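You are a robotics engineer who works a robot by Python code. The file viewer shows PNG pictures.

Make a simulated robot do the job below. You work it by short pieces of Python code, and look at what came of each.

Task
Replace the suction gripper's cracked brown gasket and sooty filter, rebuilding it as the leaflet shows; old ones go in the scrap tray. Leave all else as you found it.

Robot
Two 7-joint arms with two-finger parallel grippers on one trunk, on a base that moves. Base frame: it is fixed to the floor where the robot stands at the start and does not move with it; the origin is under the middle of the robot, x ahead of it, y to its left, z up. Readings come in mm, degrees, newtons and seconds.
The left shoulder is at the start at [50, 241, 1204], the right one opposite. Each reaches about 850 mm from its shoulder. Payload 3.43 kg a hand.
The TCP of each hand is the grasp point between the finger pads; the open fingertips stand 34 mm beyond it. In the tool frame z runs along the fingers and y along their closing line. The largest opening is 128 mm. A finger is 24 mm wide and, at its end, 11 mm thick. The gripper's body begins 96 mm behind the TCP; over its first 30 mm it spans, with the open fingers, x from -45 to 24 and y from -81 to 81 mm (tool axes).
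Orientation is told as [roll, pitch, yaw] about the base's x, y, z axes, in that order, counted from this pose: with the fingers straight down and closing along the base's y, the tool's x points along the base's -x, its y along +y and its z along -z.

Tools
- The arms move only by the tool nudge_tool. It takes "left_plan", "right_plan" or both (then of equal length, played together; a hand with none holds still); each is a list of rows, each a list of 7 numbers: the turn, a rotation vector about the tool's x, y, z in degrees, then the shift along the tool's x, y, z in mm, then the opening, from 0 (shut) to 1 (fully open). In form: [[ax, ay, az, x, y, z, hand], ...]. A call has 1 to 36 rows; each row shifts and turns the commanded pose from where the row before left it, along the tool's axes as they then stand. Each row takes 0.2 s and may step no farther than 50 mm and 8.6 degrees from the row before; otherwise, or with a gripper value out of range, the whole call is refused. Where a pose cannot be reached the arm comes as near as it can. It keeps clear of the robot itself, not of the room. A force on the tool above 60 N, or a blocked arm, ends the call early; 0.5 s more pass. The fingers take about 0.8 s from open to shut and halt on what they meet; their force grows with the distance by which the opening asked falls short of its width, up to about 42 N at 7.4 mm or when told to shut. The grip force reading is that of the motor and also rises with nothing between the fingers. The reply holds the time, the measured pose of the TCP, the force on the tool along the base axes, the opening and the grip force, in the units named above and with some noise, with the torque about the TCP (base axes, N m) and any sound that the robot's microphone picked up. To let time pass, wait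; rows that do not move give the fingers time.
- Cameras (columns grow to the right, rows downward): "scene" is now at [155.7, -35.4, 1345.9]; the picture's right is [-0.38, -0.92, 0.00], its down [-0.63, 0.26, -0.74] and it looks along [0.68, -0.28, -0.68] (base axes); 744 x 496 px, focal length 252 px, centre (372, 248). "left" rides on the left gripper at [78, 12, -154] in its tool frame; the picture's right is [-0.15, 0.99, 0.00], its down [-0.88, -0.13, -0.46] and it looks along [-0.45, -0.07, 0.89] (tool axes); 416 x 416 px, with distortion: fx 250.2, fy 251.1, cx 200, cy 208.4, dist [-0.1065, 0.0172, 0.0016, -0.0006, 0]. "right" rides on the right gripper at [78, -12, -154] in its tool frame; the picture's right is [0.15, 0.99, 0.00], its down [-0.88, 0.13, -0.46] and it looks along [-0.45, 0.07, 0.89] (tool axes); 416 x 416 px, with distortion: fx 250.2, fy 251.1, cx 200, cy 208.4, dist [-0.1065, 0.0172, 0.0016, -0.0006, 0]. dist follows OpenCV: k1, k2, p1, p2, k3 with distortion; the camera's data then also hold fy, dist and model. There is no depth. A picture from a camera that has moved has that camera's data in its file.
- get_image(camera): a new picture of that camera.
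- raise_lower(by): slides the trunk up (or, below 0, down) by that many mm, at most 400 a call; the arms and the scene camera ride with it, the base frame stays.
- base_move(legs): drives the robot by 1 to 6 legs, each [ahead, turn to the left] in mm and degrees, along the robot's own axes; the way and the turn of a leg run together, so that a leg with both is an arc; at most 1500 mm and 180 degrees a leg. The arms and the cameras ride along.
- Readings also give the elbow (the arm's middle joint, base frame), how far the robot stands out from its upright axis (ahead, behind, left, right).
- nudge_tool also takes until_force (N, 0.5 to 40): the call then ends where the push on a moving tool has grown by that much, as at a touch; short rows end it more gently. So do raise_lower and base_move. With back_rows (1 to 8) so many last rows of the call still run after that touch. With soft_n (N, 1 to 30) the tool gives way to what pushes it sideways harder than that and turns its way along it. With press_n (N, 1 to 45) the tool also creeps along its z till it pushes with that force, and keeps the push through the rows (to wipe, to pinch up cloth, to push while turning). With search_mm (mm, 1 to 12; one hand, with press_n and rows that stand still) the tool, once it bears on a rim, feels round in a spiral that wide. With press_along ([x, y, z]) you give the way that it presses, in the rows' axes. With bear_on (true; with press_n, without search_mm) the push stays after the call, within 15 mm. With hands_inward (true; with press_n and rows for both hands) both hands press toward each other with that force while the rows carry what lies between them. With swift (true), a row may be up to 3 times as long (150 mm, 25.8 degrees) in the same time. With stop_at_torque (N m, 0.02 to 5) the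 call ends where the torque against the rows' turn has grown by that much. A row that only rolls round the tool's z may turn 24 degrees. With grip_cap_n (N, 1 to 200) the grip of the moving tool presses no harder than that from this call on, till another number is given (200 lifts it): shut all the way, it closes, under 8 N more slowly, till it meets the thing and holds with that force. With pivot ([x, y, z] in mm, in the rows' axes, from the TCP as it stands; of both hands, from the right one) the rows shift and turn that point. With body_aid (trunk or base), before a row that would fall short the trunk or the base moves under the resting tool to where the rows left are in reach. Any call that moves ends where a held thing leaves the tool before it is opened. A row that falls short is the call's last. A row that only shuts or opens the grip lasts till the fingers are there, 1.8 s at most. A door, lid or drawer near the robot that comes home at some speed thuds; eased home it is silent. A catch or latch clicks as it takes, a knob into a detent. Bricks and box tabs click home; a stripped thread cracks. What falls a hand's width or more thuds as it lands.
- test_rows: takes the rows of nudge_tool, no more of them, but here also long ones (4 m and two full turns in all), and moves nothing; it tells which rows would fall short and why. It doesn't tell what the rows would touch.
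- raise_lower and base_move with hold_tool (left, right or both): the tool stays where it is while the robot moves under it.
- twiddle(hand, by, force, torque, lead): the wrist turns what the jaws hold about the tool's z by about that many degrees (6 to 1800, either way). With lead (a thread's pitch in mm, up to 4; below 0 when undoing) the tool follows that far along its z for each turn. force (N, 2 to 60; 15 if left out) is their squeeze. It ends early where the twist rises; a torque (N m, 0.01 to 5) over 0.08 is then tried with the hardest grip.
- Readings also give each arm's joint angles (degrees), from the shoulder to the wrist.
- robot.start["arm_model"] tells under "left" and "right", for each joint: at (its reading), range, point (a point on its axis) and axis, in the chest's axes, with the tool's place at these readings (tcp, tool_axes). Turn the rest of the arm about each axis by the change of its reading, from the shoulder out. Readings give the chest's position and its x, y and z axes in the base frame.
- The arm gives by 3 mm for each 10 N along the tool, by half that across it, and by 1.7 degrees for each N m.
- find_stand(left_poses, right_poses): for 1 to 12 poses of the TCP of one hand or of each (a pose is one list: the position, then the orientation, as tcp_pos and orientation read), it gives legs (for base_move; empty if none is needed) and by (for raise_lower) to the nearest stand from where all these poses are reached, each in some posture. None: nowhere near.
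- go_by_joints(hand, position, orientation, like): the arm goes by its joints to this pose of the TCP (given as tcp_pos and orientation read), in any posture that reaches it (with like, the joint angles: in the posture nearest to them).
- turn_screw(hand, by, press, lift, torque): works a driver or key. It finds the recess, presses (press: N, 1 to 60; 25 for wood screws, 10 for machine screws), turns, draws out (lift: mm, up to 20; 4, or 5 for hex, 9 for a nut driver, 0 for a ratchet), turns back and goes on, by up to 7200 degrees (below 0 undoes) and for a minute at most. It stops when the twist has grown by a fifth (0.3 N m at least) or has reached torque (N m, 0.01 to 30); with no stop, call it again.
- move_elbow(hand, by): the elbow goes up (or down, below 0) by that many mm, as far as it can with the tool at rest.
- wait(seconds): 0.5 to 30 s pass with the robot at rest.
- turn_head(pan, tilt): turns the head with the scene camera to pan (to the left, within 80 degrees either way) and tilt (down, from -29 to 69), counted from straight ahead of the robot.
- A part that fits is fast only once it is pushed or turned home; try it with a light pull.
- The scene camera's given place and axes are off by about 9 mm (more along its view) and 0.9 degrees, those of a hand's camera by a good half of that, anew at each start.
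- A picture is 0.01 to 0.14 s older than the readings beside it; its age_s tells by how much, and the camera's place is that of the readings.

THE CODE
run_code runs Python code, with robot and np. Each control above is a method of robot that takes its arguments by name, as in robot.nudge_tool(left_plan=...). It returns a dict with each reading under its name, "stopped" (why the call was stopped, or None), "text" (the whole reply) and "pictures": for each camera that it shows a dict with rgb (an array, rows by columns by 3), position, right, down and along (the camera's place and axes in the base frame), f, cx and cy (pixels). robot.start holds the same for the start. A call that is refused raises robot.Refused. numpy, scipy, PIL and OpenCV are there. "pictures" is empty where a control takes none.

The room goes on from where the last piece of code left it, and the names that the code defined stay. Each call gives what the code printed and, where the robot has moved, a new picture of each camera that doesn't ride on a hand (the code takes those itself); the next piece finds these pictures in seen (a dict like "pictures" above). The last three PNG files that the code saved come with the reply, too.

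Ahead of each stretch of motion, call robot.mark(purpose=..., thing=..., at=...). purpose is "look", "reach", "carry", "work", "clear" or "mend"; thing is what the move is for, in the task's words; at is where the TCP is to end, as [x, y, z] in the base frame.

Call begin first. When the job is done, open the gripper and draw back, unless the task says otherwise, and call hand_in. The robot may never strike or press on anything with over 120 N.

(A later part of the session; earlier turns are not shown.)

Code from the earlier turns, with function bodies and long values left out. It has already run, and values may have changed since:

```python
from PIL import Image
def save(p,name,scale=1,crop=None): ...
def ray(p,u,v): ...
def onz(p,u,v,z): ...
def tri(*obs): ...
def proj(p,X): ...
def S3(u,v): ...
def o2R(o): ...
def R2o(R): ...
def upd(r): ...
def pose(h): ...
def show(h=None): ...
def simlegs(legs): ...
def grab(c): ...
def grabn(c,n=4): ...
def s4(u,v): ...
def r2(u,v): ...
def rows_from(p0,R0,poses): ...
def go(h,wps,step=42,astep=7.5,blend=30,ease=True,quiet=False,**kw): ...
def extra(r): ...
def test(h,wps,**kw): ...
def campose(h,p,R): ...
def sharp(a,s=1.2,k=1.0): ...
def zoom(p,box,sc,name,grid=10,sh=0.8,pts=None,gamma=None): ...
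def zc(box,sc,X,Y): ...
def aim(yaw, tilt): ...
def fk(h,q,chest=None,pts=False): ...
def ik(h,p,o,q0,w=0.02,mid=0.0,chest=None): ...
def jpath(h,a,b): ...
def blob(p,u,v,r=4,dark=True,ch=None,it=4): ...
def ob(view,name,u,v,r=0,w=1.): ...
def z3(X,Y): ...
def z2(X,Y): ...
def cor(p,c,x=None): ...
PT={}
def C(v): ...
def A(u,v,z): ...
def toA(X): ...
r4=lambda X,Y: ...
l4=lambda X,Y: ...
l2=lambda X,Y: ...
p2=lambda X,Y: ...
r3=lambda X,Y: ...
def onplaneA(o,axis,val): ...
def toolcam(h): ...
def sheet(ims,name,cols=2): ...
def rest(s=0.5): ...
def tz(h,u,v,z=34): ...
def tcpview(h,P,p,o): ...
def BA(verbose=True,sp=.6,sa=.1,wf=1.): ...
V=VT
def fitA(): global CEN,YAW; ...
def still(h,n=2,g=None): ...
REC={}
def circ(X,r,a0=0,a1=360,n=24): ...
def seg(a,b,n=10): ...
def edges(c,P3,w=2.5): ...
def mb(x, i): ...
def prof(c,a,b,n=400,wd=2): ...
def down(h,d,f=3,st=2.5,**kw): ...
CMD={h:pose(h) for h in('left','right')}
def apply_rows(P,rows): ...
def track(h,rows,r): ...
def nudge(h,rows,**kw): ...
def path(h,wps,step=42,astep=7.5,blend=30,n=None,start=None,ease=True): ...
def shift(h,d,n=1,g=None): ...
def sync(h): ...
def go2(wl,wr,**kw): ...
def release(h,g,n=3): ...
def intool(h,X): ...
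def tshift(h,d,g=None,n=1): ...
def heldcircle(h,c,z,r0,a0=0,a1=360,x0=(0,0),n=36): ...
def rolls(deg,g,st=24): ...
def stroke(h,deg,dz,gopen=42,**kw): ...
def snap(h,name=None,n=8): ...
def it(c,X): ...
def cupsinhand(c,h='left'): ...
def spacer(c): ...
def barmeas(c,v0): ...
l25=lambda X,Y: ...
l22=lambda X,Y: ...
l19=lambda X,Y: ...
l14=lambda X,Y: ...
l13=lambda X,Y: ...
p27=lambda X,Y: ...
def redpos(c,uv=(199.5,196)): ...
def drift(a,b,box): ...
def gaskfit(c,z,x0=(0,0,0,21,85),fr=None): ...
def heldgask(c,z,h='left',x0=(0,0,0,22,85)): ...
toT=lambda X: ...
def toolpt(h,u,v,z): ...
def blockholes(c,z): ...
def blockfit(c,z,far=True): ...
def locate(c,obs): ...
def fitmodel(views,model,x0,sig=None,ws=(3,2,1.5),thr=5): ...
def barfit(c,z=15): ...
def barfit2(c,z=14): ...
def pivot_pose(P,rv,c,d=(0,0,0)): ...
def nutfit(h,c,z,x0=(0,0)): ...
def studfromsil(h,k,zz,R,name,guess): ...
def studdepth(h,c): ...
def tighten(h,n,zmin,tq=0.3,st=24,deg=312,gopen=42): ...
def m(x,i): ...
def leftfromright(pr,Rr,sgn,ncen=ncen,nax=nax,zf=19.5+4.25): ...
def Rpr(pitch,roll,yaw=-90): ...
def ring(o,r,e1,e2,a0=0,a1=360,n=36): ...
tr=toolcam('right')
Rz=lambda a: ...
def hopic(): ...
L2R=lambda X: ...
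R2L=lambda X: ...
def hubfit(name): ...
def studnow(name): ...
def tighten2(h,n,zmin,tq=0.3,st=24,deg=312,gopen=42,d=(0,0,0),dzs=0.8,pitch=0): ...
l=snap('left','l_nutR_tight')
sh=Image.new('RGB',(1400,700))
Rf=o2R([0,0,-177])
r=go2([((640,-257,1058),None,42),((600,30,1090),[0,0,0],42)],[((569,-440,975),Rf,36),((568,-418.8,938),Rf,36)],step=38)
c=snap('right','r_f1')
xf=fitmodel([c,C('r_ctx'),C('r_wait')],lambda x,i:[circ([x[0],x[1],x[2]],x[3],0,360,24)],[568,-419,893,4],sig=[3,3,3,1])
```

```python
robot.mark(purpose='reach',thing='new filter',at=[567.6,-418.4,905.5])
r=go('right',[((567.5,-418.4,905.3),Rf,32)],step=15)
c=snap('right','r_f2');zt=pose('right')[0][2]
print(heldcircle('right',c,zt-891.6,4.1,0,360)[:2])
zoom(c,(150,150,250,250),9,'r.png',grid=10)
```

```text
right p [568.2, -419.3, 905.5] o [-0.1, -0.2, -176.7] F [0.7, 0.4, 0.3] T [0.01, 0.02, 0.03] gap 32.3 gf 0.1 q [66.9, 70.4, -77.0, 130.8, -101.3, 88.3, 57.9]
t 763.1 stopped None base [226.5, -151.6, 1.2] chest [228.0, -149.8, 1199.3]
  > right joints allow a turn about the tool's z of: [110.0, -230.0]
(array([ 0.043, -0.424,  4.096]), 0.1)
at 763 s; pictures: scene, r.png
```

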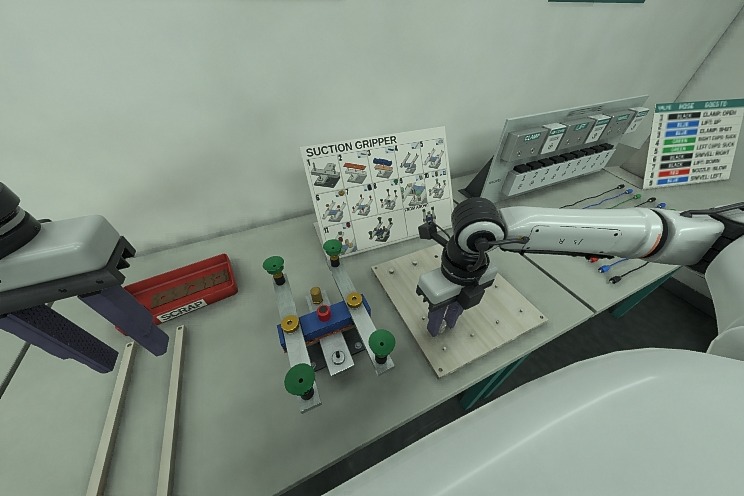

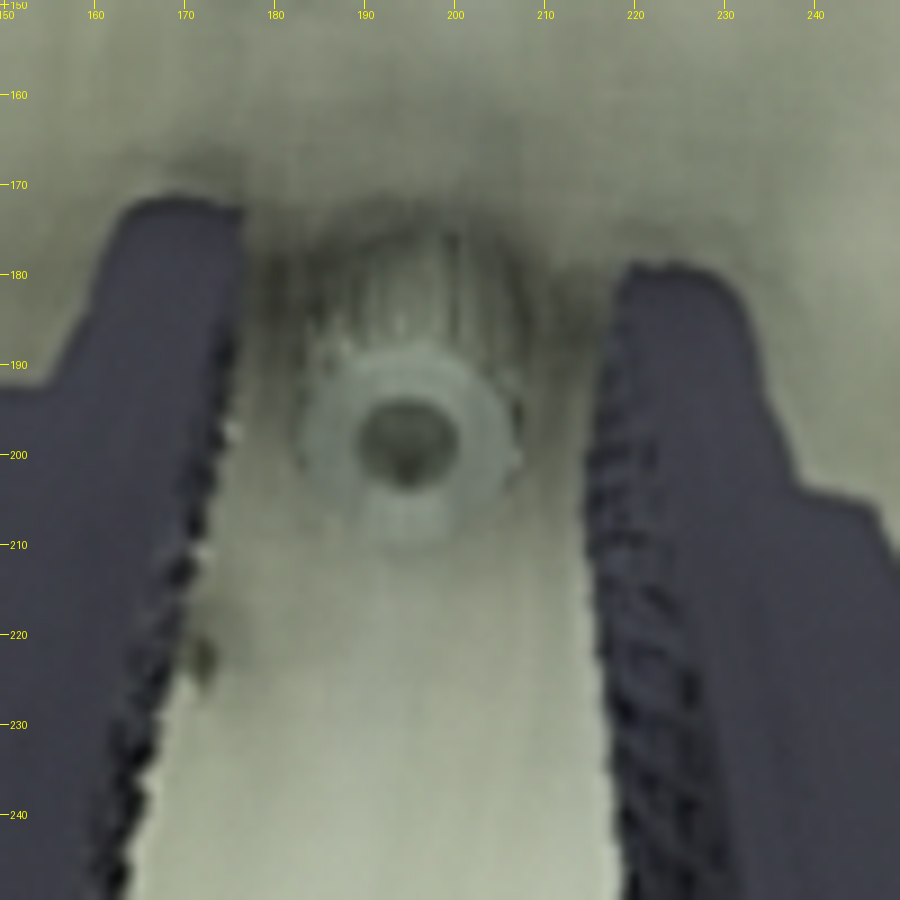

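```python
r=nudge('right',still('right',1,0),grip_cap_n=15);show('right')
c=snap('right','r_f3');REC['newf']=pose('right');print(heldcircle('right',c,13.8,4.1,0,360)[:2])
robot.mark(purpose='carry',thing='new filter',at=[568,-418,930])
r=nudge('right',shift('right',[0,0,24],4),until_force=8);show('right');extra(r)
c=snap('right','r_f4');print(heldcircle('right',c,13.8,4.1,0,360)[:2])
zoom(c,(150,150,250,250),9,'r.png',grid=10)
```

```text
right p [568.2, -419.3, 905.6] o [-0.1, -0.2, -176.7] F [-0.3, 0.0, -0.3] T [-0.02, 0.01, 0.02] gap 16.7 gf 12.7 q [66.9, 70.4, -77.0, 130.8, -101.3, 88.3, 57.9]
t 764.8 stopped None base [226.5, -151.6, 1.2] chest [228.0, -149.8, 1199.3]
(array([0.172, 0.387, 3.853]), 0.44)
right p [565.8, -419.4, 930.6] o [-0.1, -0.2, -176.7] F [-1.7, 0.2, 0.6] T [-0.01, 0.02, -0.02] gap 16.7 gf 12.1 q [69.5, 70.7, -74.6, 131.6, -97.5, 91.4, 58.1]
t 766.2 stopped None base [226.5, -151.6, 1.2] chest [228.0, -149.8, 1199.3]
  > right joints allow a turn about the tool's z of: [110.0, -230.0]
(array([0.153, 0.274, 3.983]), 0.11)
at 766 s; pictures: scene, r.png
```

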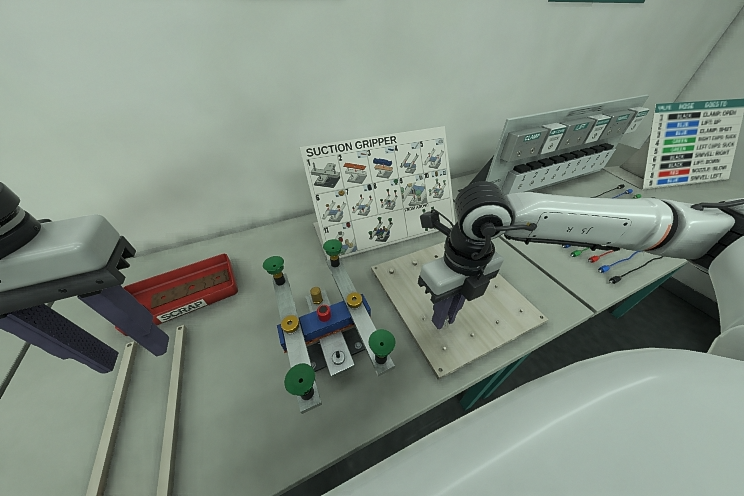

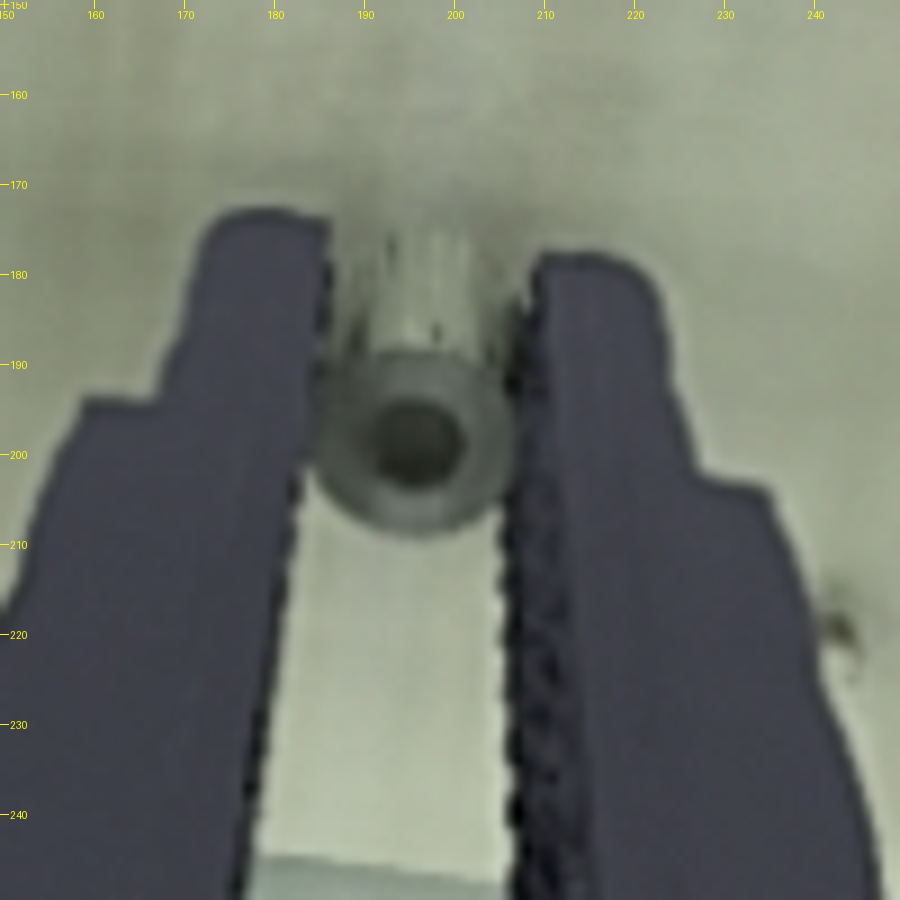

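```python
robot.mark(purpose='carry',thing='new filter',at=[570,-201,1005])
w=[((569,-416,965),Rf,0),((578,-330,1015),Rf,0),((578,-235,1015),Rf,0),((570.2,-201,1005),Rf,0)]
r=go('right',w,step=35)
c=snap('right','r_f5');print(heldcircle('right',c,13.8,4.1,0,360)[:2])
zoom(c,(140,110,260,230),8,'r.png',grid=10,pts=np.array([proj(c,PT['spig']),proj(c,[*PT['spig'][:2],912])]))
```

```text
right p [567.2, -200.1, 1004.6] o [0.1, -0.3, -176.8] F [-0.2, 0.6, 0.2] T [0.01, 0.02, 0.01] gap 16.7 gf 12.7 q [87.6, 25.0, -79.2, 118.9, -86.9, 99.7, 92.2]
t 768.3 stopped None base [226.5, -151.6, 1.2] chest [228.0, -149.8, 1199.7]
  > right joints allow a turn about the tool's z of: [80.0, -260.0]
(array([0.11 , 0.029, 4.038]), 0.08)
at 768 s; pictures: scene, r.png
```

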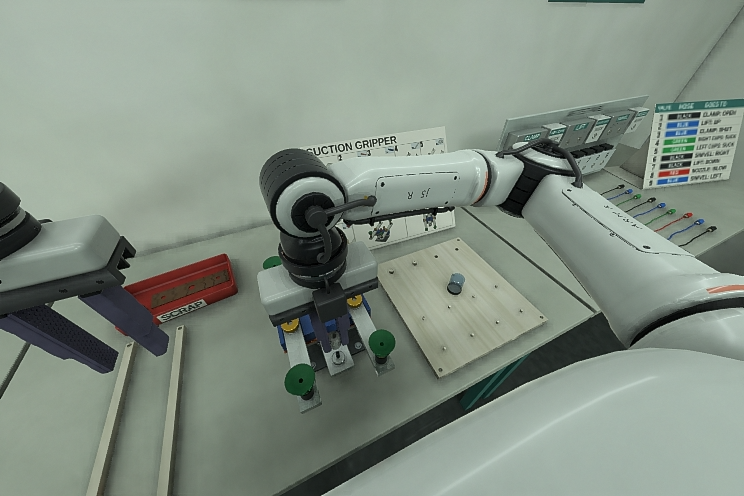

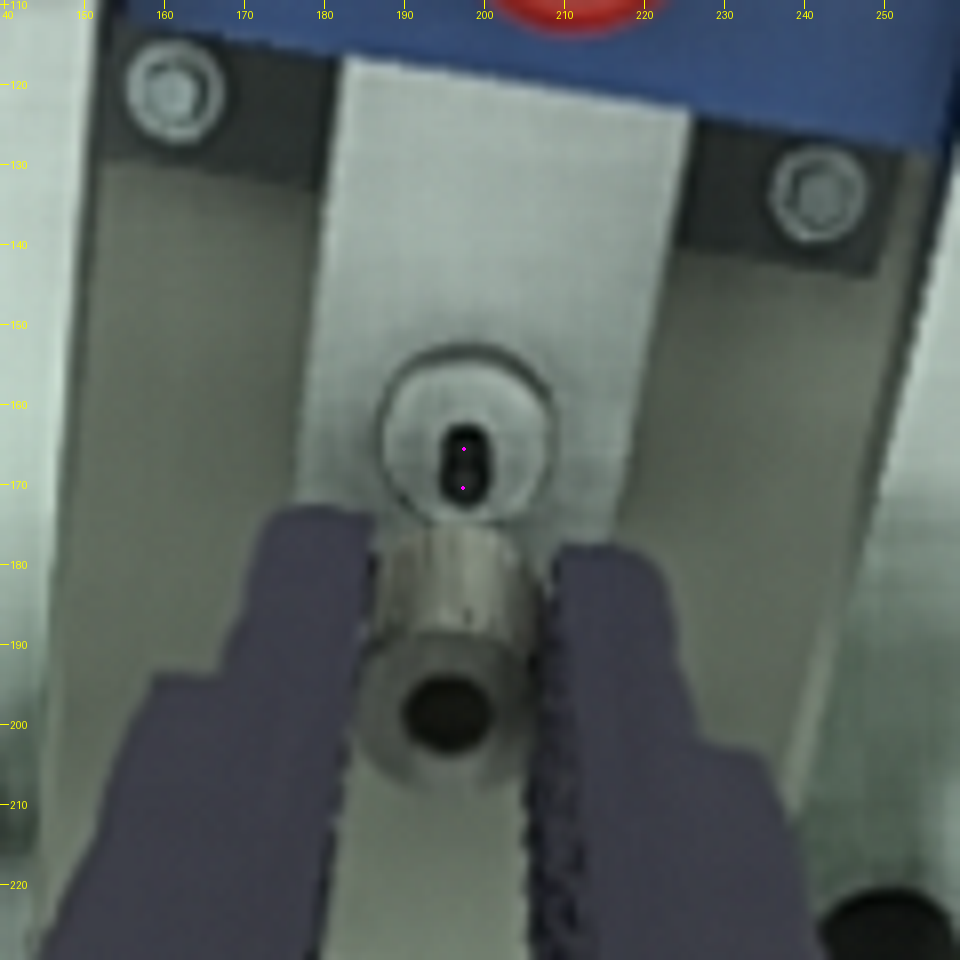

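```python
pr,Rr=pose('right');zt=pr[2];print(pr,CMD['right'][0])
b=heldcircle('right',c,zt-912,10.8,-110,110,x0=(2,1));print('boss top',b[:2])
s1=heldcircle('right',c,zt-912,3.3,-80,80,x0=(2,1));print('spigot foot',s1[:2])
s2=heldcircle('right',c,zt-928,3.2,100,260,x0=(2,1));print('spigot top',s2[:2])
d=Rr.T@(PT['red']-PT['spig']);p_=heldcircle('right',c,zt-964.5,7.9,0,360,x0=d[:2]+[2,1]);print('plug',p_[:2],(p_[0][:2]-d[:2]).round(2))
print('kin',(Rr.T@(PT['spig']-pr)).round(2))
tr['rgb']=c['rgb']
zoom(c,(177,145,217,210),14,'r.png',grid=10,pts=np.array([proj(tr,p) for p in list(circ([*b[0][:2],zt-912],b[0][2],0,360,24))+list(circ([*s1[0][:2],zt-912],s1[0][2],-90,90,6))+list(circ([*s2[0][:2],zt-928],s2[0][2],90,270,6))+list(circ([.1,.05,41.8],9,-90,90,10))+list(circ([.1,.05,13.8],9,0,360,20))]))
```

```text
[ 567.2 -200.1 1004.6] [ 570.2 -201.  1005. ]
boss top (array([ 2.219,  0.388, 10.422]), 0.11)
spigot foot (array([1.599, 0.567, 3.038]), 0.01)
spigot top (array([1.934, 0.594, 2.951]), 0.01)
plug (array([70.236,  1.591,  7.899]), 0.02) [2.85 0.69]
kin [ 3.17  1.09 76.74]
at 768 s; pictures: r.png
```

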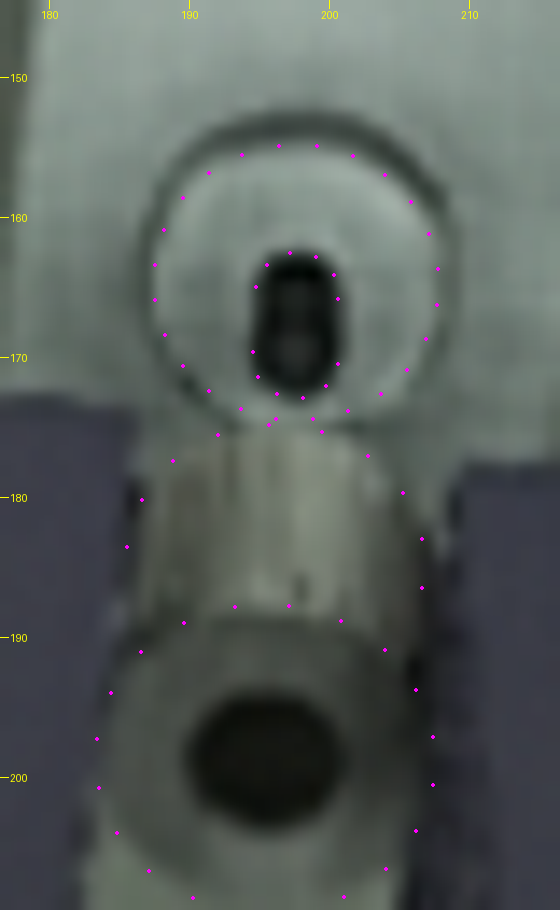

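```python
def spignow(name):
    c=snap('right',name);pr,Rr=pose('right');zt=pr[2]
    d=Rr.T@(PT['red']-PT['spig']);p_=heldcircle('right',c,zt-964.5,7.9,0,360,x0=d[:2]+(Rr.T@(PT['spig']-pr))[:2]-[.3,.4])
    e=p_[0][:2]-d[:2]-[0.95,0.14];print('spigot by plug',e.round(2),p_[0][2],p_[1],'kin',((Rr.T@(PT['spig']-pr))[:2]-[1.27,.54]).round(2));return c,e
robot.mark(purpose='carry',thing='new filter',at=[569.5,-200.6,974])
r=go('right',[((569.8,-200.7,974),Rf,0)],step=12)
c,e=spignow('r_f6');print(heldcircle('right',c,13.8,4.1,0,360)[:2])
zoom(c,(140,60,280,220),6,'r.png',grid=10)
```

```text
right p [569.0, -200.4, 972.5] o [-0.2, -0.2, -176.8] F [1.1, 0.6, 0.1] T [0.0, -0.01, 0.01] gap 16.7 gf 12.0 q [84.3, 25.8, -82.2, 119.4, -91.7, 97.1, 91.4]
t 769.4 stopped None base [226.5, -151.6, 1.2] chest [228.1, -149.8, 1199.7]
  > right joints allow a turn about the tool's z of: [80.0, -260.0]
spigot by plug [0.62 0.14] 7.908 0.01 kin [-0.13  0.44]
(array([0.132, 0.032, 4.022]), 0.1)
at 769 s; pictures: scene, r.png
```

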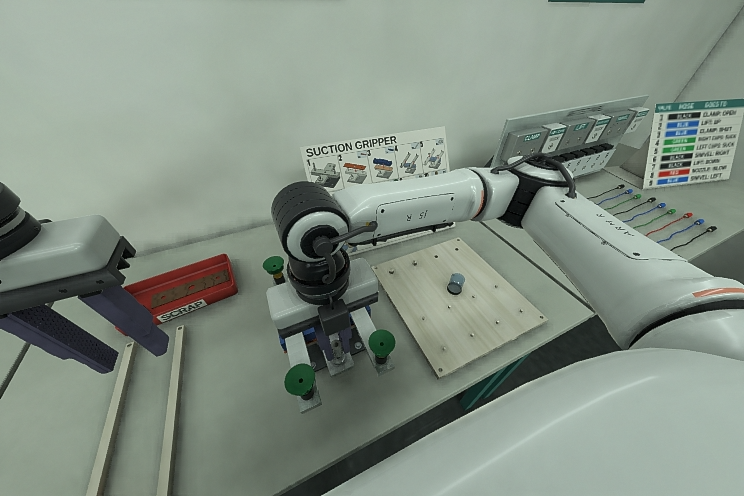

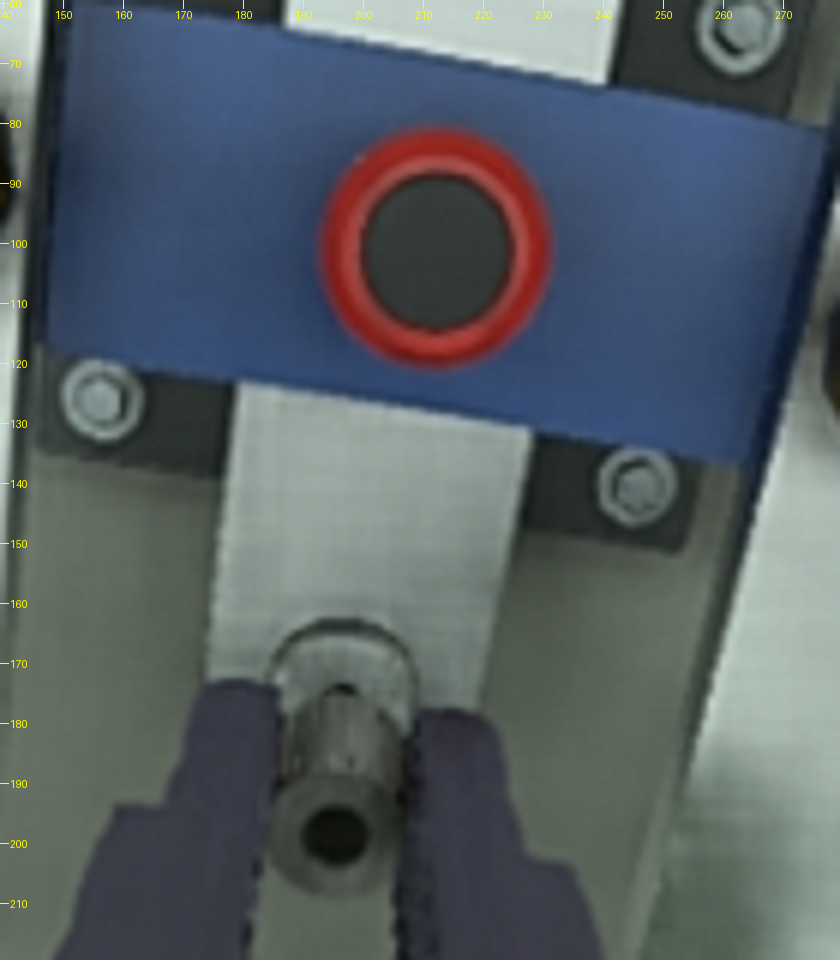

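```python
robot.mark(purpose='carry',thing='new filter',at=[569.5,-200.6,954.3])
r=down('right',24,f=5,st=2.0);extra(r)
c,e=spignow('r_f7');print(heldcircle('right',c,13.8,4.1,0,360)[:2],CMD['right'][0])
zoom(c,(160,150,240,230),10,'r.png',grid=10)
```

```text
right p [569.3, -200.8, 972.5] o [-0.2, -0.2, -176.8] F [1.3, -0.2, 0.2] T [0.01, 0.02, -0.01] gap 16.7 gf 11.8 q [84.0, 25.8, -82.5, 119.6, -92.1, 96.8, 91.5]
t 770.8 stopped stopped in row 4 (right hand): the force on the tool changed by as much as was asked; the commanded pose now lies on the row's line, as far along as the tool got base [226.5, -151.6, 1.2] chest [227.9, -149.8, 1199.6]
  > right joints allow a turn about the tool's z of: [80.0, -260.0]
  > stopped in row 4 (right hand): the force on the tool changed by as much as was asked; the commanded pose now lies on the row's line, as far along as the tool got
spigot by plug [0.98 0.5 ] 8.035 0.08 kin [-0.41  0.02]
(array([0.119, 0.012, 4.02 ]), 0.09) [ 569.8 -200.7  972.5]
at 771 s; pictures: scene, r.png
```

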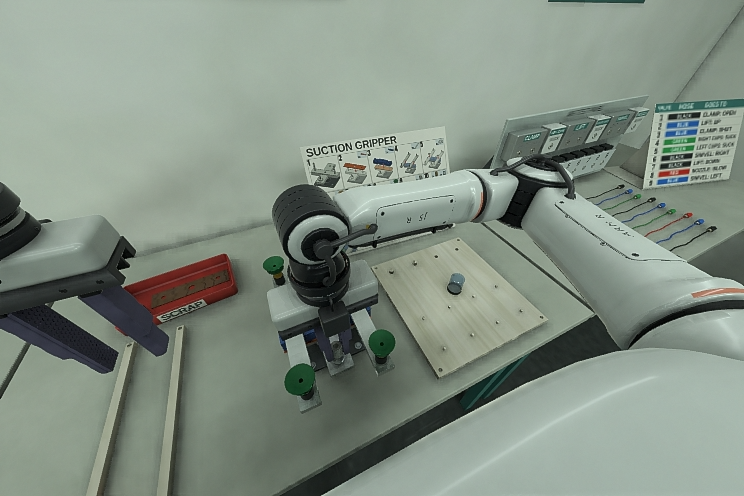

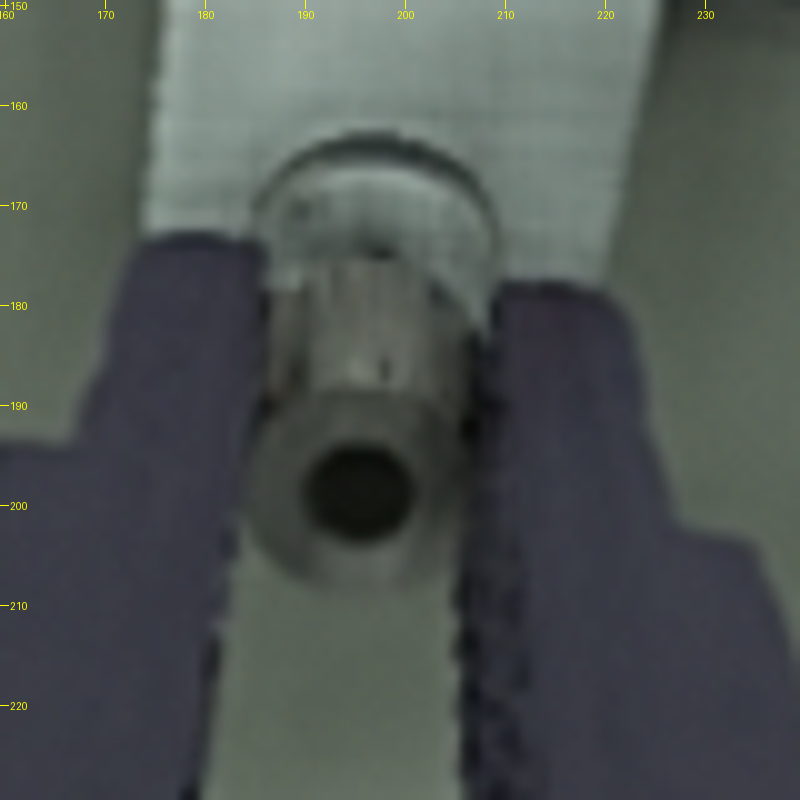

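```python
r=nudge('right',tshift('right',[1.0,0.45,-0.8]));show('right')
c,e=spignow('r_f8');zt=pose('right')[0][2]
for zb in(912,914): print(zb,heldcircle('right',c,zt-zb,10.4,-70,70,x0=(0,0))[:2],heldcircle('right',C('r_f5'),1004.6-zb,10.4,-70,70,x0=(2,0.5))[:2],heldcircle('right',C('r_f5'),1004.6-zb,3.0,-80,80,x0=(2,0.5))[:2])
zoom(c,(160,150,240,230),10,'r.png',grid=10)
```

```text
right p [570.0, -200.7, 972.2] o [-0.2, -0.2, -176.8] F [-0.5, -0.3, -0.2] T [0.02, 0.02, -0.01] gap 16.7 gf 12.5 q [84.1, 25.8, -82.4, 119.4, -92.0, 96.9, 91.2]
t 771.3 stopped None base [226.5, -151.6, 1.2] chest [228.0, -149.8, 1199.6]
spigot by plug [-0.23 -0.02] 7.976 0.1 kin [-1.11  0.08]
912 (array([ 0.315, -0.142, 12.761]), 0.08) (array([ 1.947,  0.409, 10.668]), 0.1) (array([1.64 , 0.579, 2.992]), 0.0)
914 (array([-5.003, -0.787, 16.058]), 0.24) (array([ 2.557,  0.346, 10.574]), 0.1) (array([2.228, 0.513, 2.997]), 0.0)
at 771 s; pictures: scene, r.png
```

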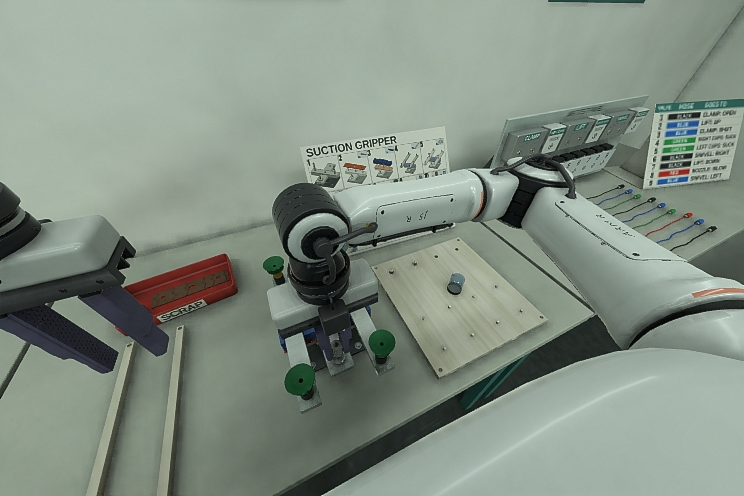

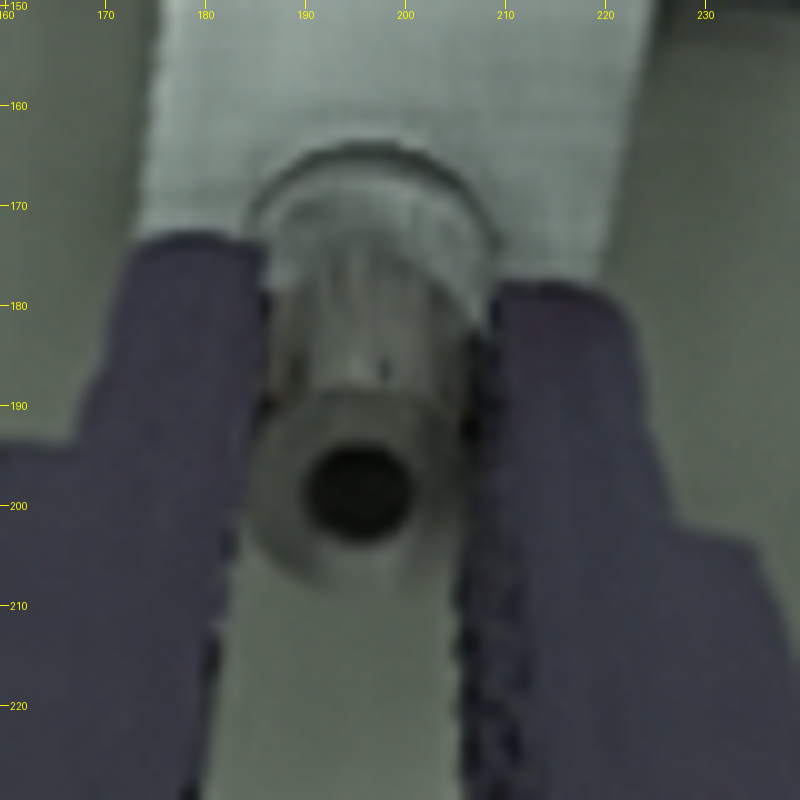

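```python
r=down('right',23,f=5,st=2.0);extra(r)
c,e=spignow('r_f9');print(heldcircle('right',c,13.8,4.1,0,360)[:2],CMD['right'][0])
zoom(c,(160,150,240,230),10,'r.png',grid=10)
```

```text
right p [569.5, -201.3, 954.9] o [-0.2, -0.2, -176.8] F [0.8, 0.5, 0.6] T [0.01, 0.0, -0.01] gap 16.7 gf 12.1 q [82.3, 26.1, -84.0, 119.5, -94.5, 95.6, 91.0]
t 774.2 stopped stopped in row 12 (right hand): the force on the tool changed by as much as was asked; the commanded pose now lies on the row's line, as far along as the tool got base [226.5, -151.6, 1.2] chest [227.9, -149.8, 1199.6]
  > right joints allow a turn about the tool's z of: [80.0, -260.0]
  > stopped in row 12 (right hand): the force on the tool changed by as much as was asked; the commanded pose now lies on the row's line, as far along as the tool got
spigot by plug [ 0.21 -0.53] 8.007 0.1 kin [-0.64 -0.55]
(array([0.155, 0.041, 4.059]), 0.08) [ 570.82218072 -201.09704733  954.9       ]
at 774 s; pictures: scene, r.png
```

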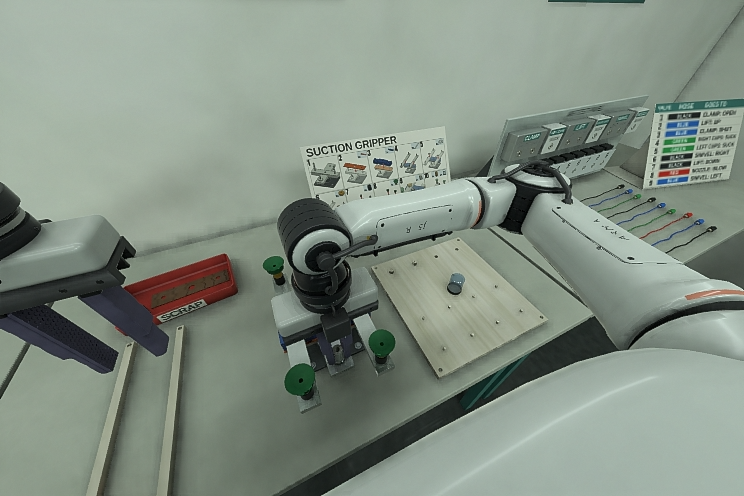

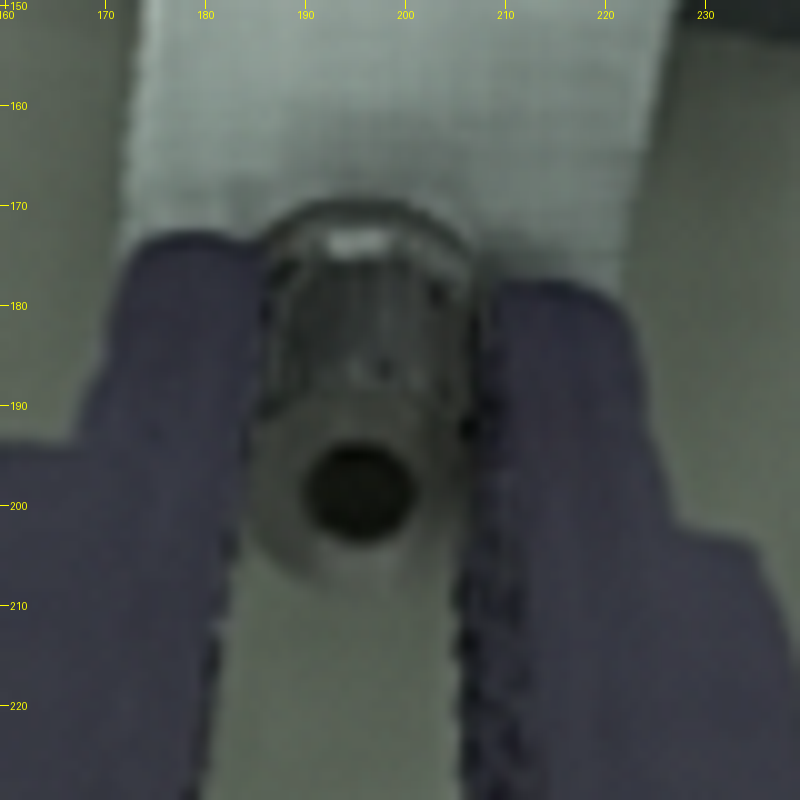

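```python
views=[C('r_wait'),C('r_ctx'),C('l_ho')]
sh=Image.new('RGB',(1800,600))
for i,k in enumerate(views):
    u,v=proj(k,[644.6,-511,885])
    sh.paste(zoom(k,(u-30,v-30,int(u-30)+60,int(v-30)+60),10,None,pts=np.array([proj(k,p) for p in list(circ([644.6,-511,904],16,0,360,24))+list(circ([644.6,-511,863.3],16,0,360,24))])),(600*i,0))
sh.save('r.png')
for n in ['R1','R3','R4','R6','R7','R8','R9','R10','R11','R12']:
    t_=V[n][1].get('tcp');print(n,None if t_ is None else (t_[0].round(1),R2o(t_[1]).round()))
```

```text
R1 None
R3 None
R4 None
R6 None
R7 None
R8 None
R9 None
R10 None
R11 None
R12 None
at 774 s; pictures: r.png
```

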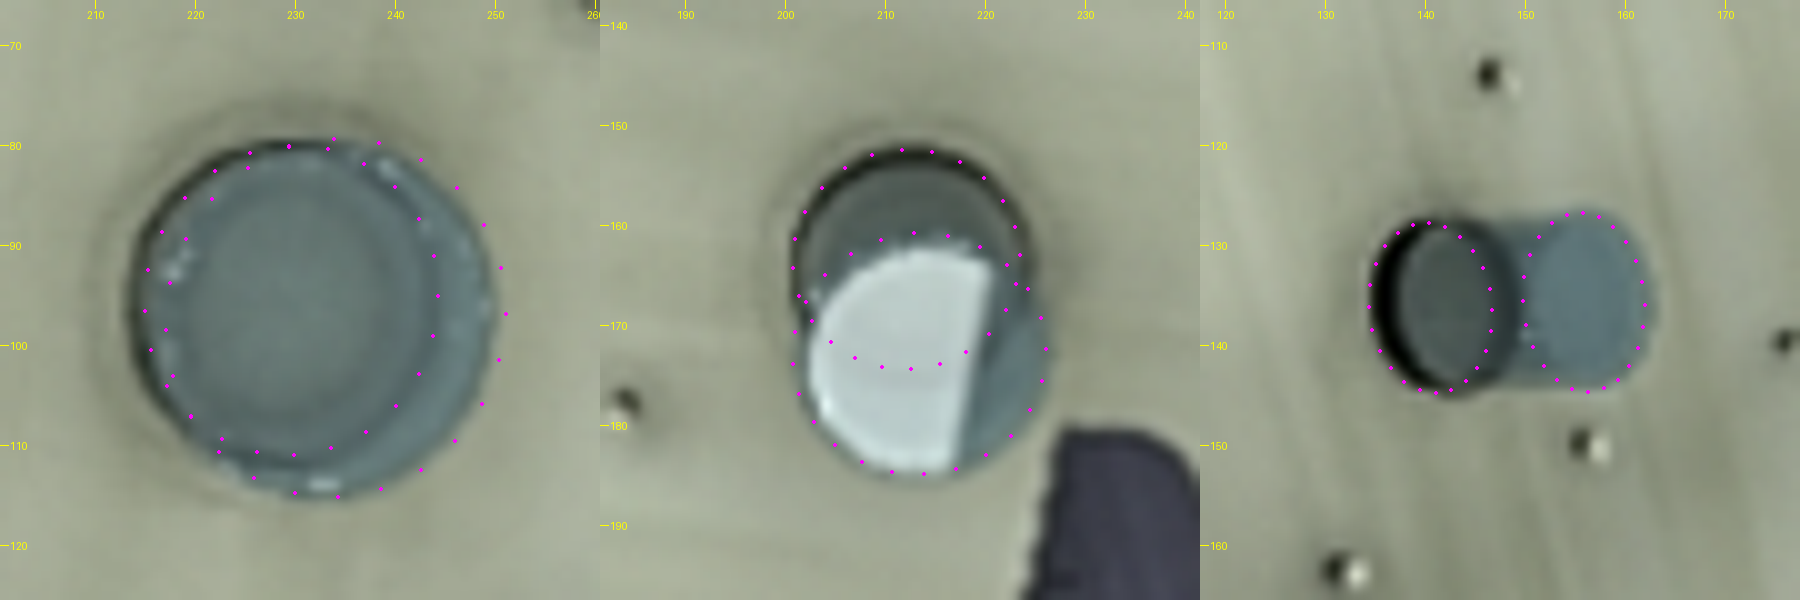

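```python
robot.mark(purpose='clear',thing='new filter',at=[570,-201,1000])
r=release('right',30)
c=snap('right','r_f10');print(heldcircle('right',c,13.9,4.1,0,360)[:2])
robot.mark(purpose='reach',thing='clear bowl',at=[644,-510,955])
Rb=o2R([0,0,-70])
w=[((570.5,-201.1,1000),Rf,30),((605,-260,1028),[0,0,-155],38),((640,-470,1005),[0,0,-85],48),((644.4,-510.5,955),Rb,48)]
r=go('right',w)
c=snap('right','r_b1');zt=pose('right')[0][2]
print(heldcircle('right',c,zt-904,16,100,260)[:2],heldcircle('right',c,zt-863.3,16.5,-80,80)[:2])
zoom(c,(150,130,250,230),9,'r.png',grid=10)
s=snap('scene','s_filt');zoom(s,(270,260,410,400),7,'s.png',grid=20)
```

```text
(array([0.093, 0.021, 4.022]), 0.01)
right p [643.4, -510.4, 954.5] o [-0.2, 0.1, -69.7] F [0.4, -0.8, -0.4] T [0.01, 0.02, 0.02] gap 47.7 gf 0.0 q [75.5, 73.8, -75.3, 110.9, -93.4, 92.1, -72.2]
t 779.0 stopped None base [226.5, -151.6, 1.2] chest [228.5, -150.5, 1201.2]
  > right joints allow a turn about the tool's z of: [240.0, -100.0]
(array([-2.319,  2.548, 15.339]), 0.11) (array([-1.639,  1.953, 17.226]), 0.09)
at 779 s; pictures: scene, r.png, s.png
```

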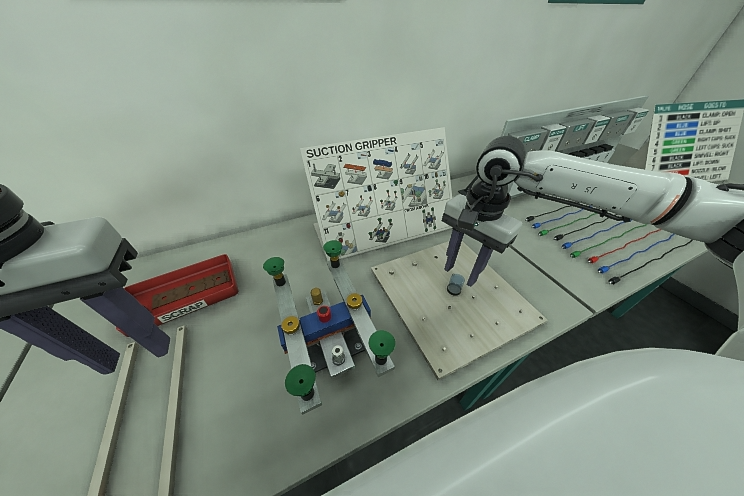

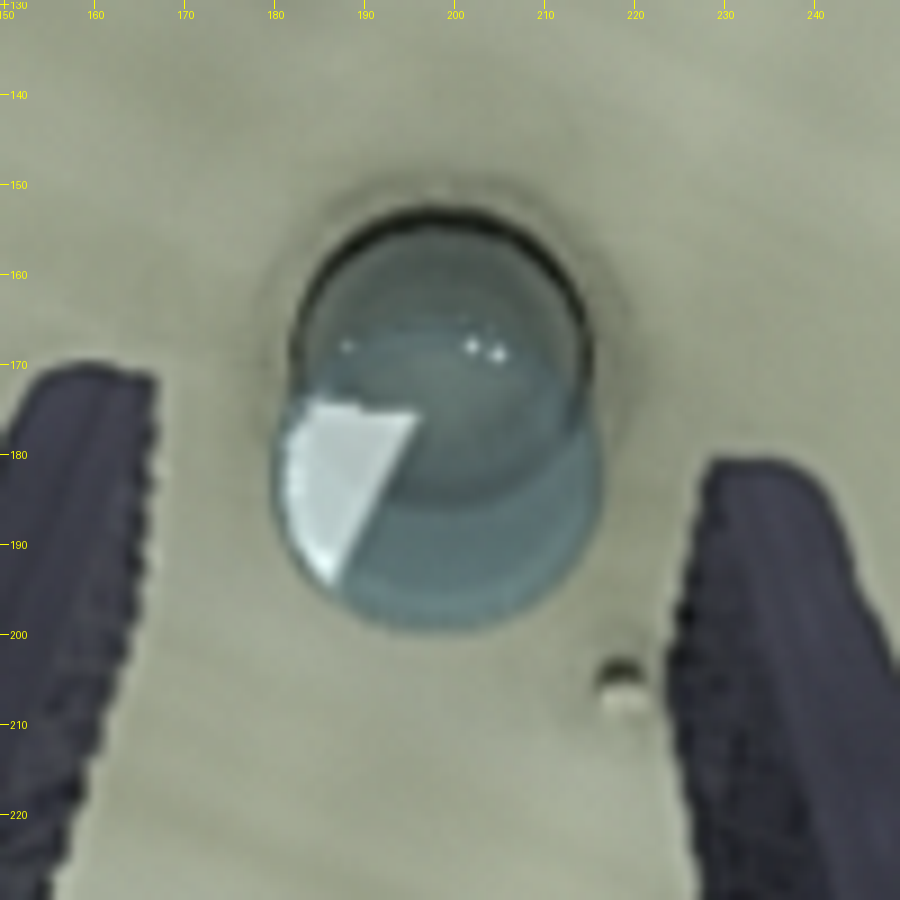

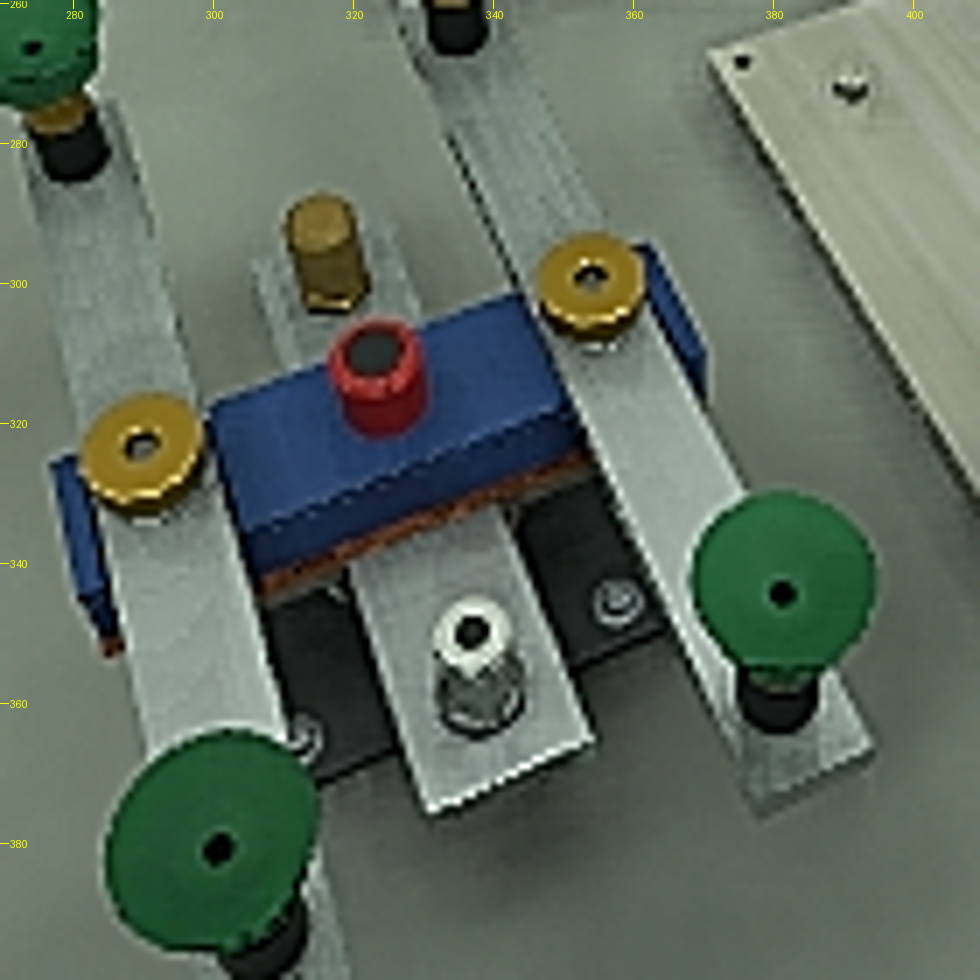

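```python
robot.mark(purpose='reach',thing='clear bowl',at=[646,-511.3,913])
r=go('right',[((646.2,-511.3,913),Rb,44)],step=16)
c=snap('right','r_b2');zt=pose('right')[0][2]
print(heldcircle('right',c,zt-904,15.5,100,260)[:2],heldcircle('right',c,zt-863.3,17,-70,70)[:2])
zoom(c,(150,140,250,240),9,'r.png',grid=10)
```

```text
right p [647.1, -511.1, 911.4] o [-0.1, 0.3, -69.7] F [0.2, -0.4, 0.7] T [0.01, -0.01, 0.02] gap 44.4 gf 0.1 q [70.8, 72.8, -77.5, 108.9, -96.9, 86.5, -73.1]
t 780.5 stopped None base [226.5, -151.6, 1.2] chest [228.5, -150.6, 1201.2]
  > right joints allow a turn about the tool's z of: [240.0, -100.0]
(array([ 0.318, -0.653, 15.421]), 0.19) (array([ 1.374, -1.22 , 16.832]), 0.05)
at 781 s; pictures: scene, r.png
```

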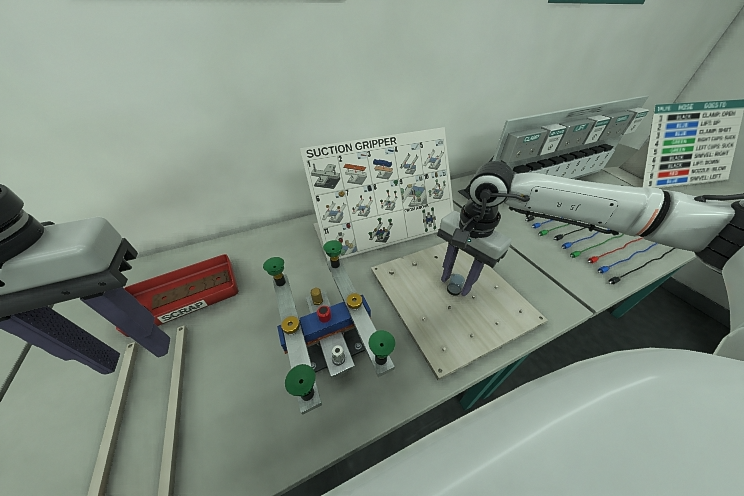

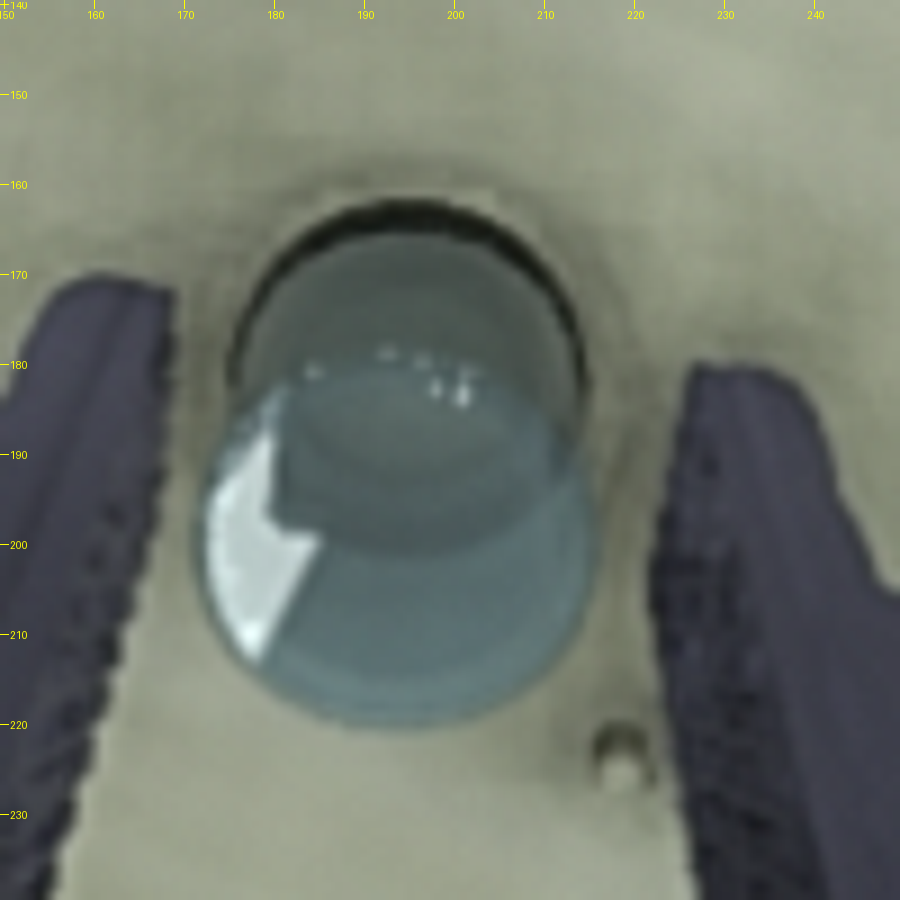

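```python
r=nudge('right',tshift('right',[0.7,-0.6,0],38)+still('right',1,0),grip_cap_n=20);show('right')
c=snap('right','r_b3');pb,Rb_=pose('right');zt=pb[2];REC['bowl_regrip']=(pb,Rb_)
ztop=zt-904;zbot=zt-863.3
print(ztop,zbot,heldcircle('right',c,ztop,15.5,120,240)[:2],heldcircle('right',c,zbot,17,-60,60)[:2])
zoom(c,(150,140,250,240),9,'r.png',grid=10)
Rs=o2R([0,0,72])
w=[((646,-510,965),Rb,0),((618,-360,1022),[0,0,-10],0),((595,-245,1030),[0,0,50],0),((570.3,-201,1012),Rs,0)]
test('right',w)
```

```text
right p [646.3, -510.5, 911.6] o [-0.3, 0.2, -69.5] F [0.3, -0.2, 2.6] T [0.0, 0.07, -0.01] gap 30.8 gf 20.3 q [70.8, 72.9, -77.4, 109.2, -96.9, 86.5, -73.0]
t 781.9 stopped None base [226.5, -151.6, 1.2] chest [228.4, -150.4, 1201.2]
7.600000000000023 48.30000000000007 (array([-1.358,  1.064, 14.58 ]), 0.19) (array([ 1.035,  0.9  , 16.459]), 0.09)
22 rows: every row is in reach
at 782 s; pictures: scene, r.png
```

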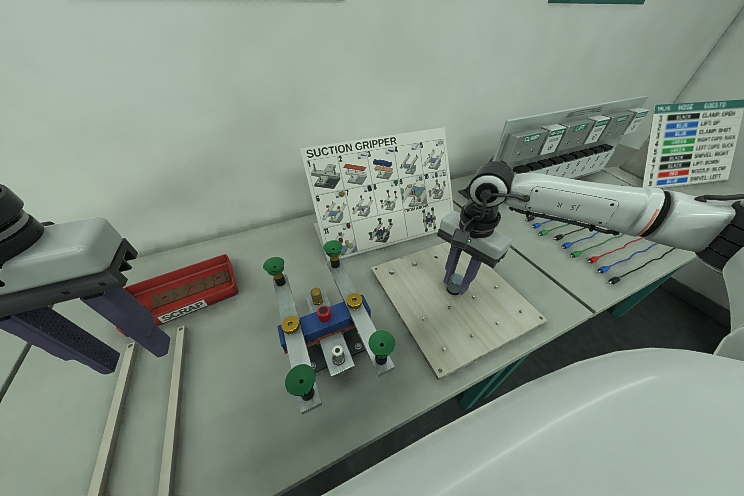

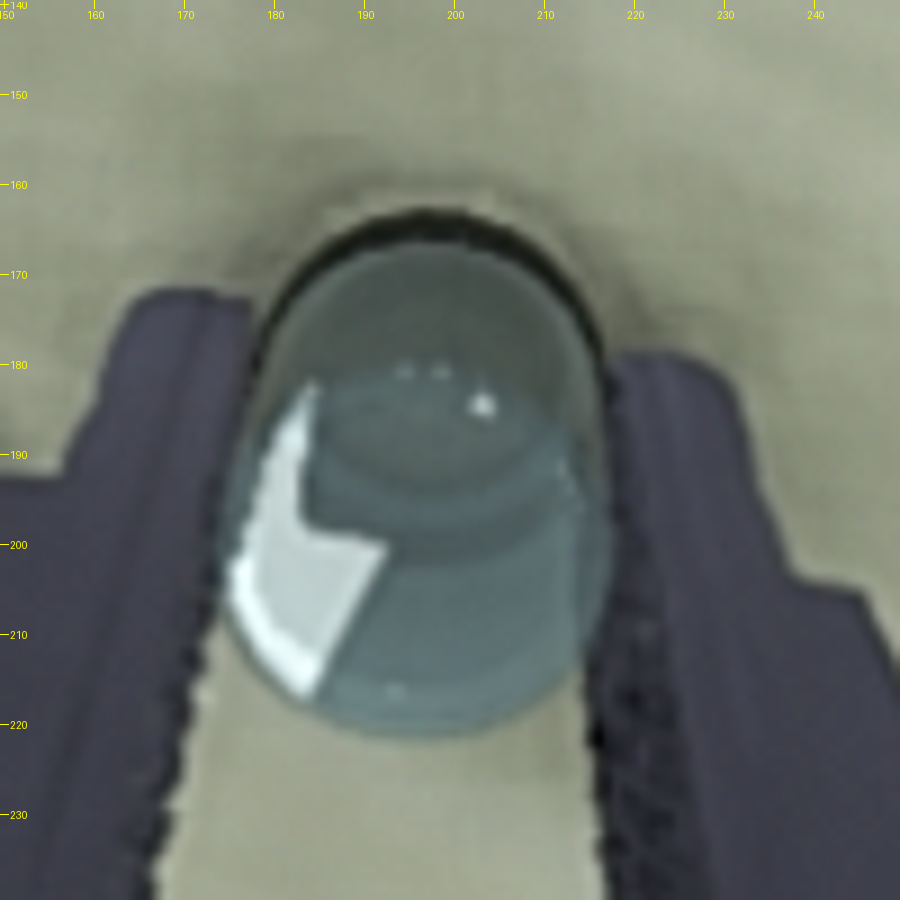

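```python
robot.mark(purpose='carry',thing='clear bowl',at=[570,-201,1012])
r=go('right',w,step=35)
c=snap('right','r_b4');pr,Rr=pose('right');zt=pr[2]
print('bowl',heldcircle('right',c,ztop,15.4,120,240)[:2],heldcircle('right',c,zbot,16.9,-60,60)[:2])
print('kin spigot',(Rr.T@(np.array([570.1,-200.9,941])-pr)).round(2))
zoom(c,(130,110,270,240),7,'r.png',grid=10,pts=np.array([proj(c,[570.1,-200.9,z]) for z in(941,912)]))
zoom(c,(0,0,416,416),2,'r2.png',grid=50)
```

```text
right p [569.4, -202.3, 1010.5] o [0.0, 0.2, 72.4] F [-0.1, -0.4, -0.4] T [0.0, 0.02, -0.05] gap 30.8 gf 20.8 q [89.4, 25.3, -79.2, 118.7, -85.3, 99.6, -157.3]
t 786.8 stopped None base [226.5, -151.6, 1.2] chest [228.9, -150.9, 1195.1]
  > right joints allow a turn about the tool's z of: [330.0, -10.0]
bowl (array([ 1.233, -0.731, 16.403]), 0.18) (array([ 0.699,  0.932, 16.694]), 0.1)
kin spigot [-1.79 -0.24 69.49]
at 787 s; pictures: scene, r.png, r2.png
```

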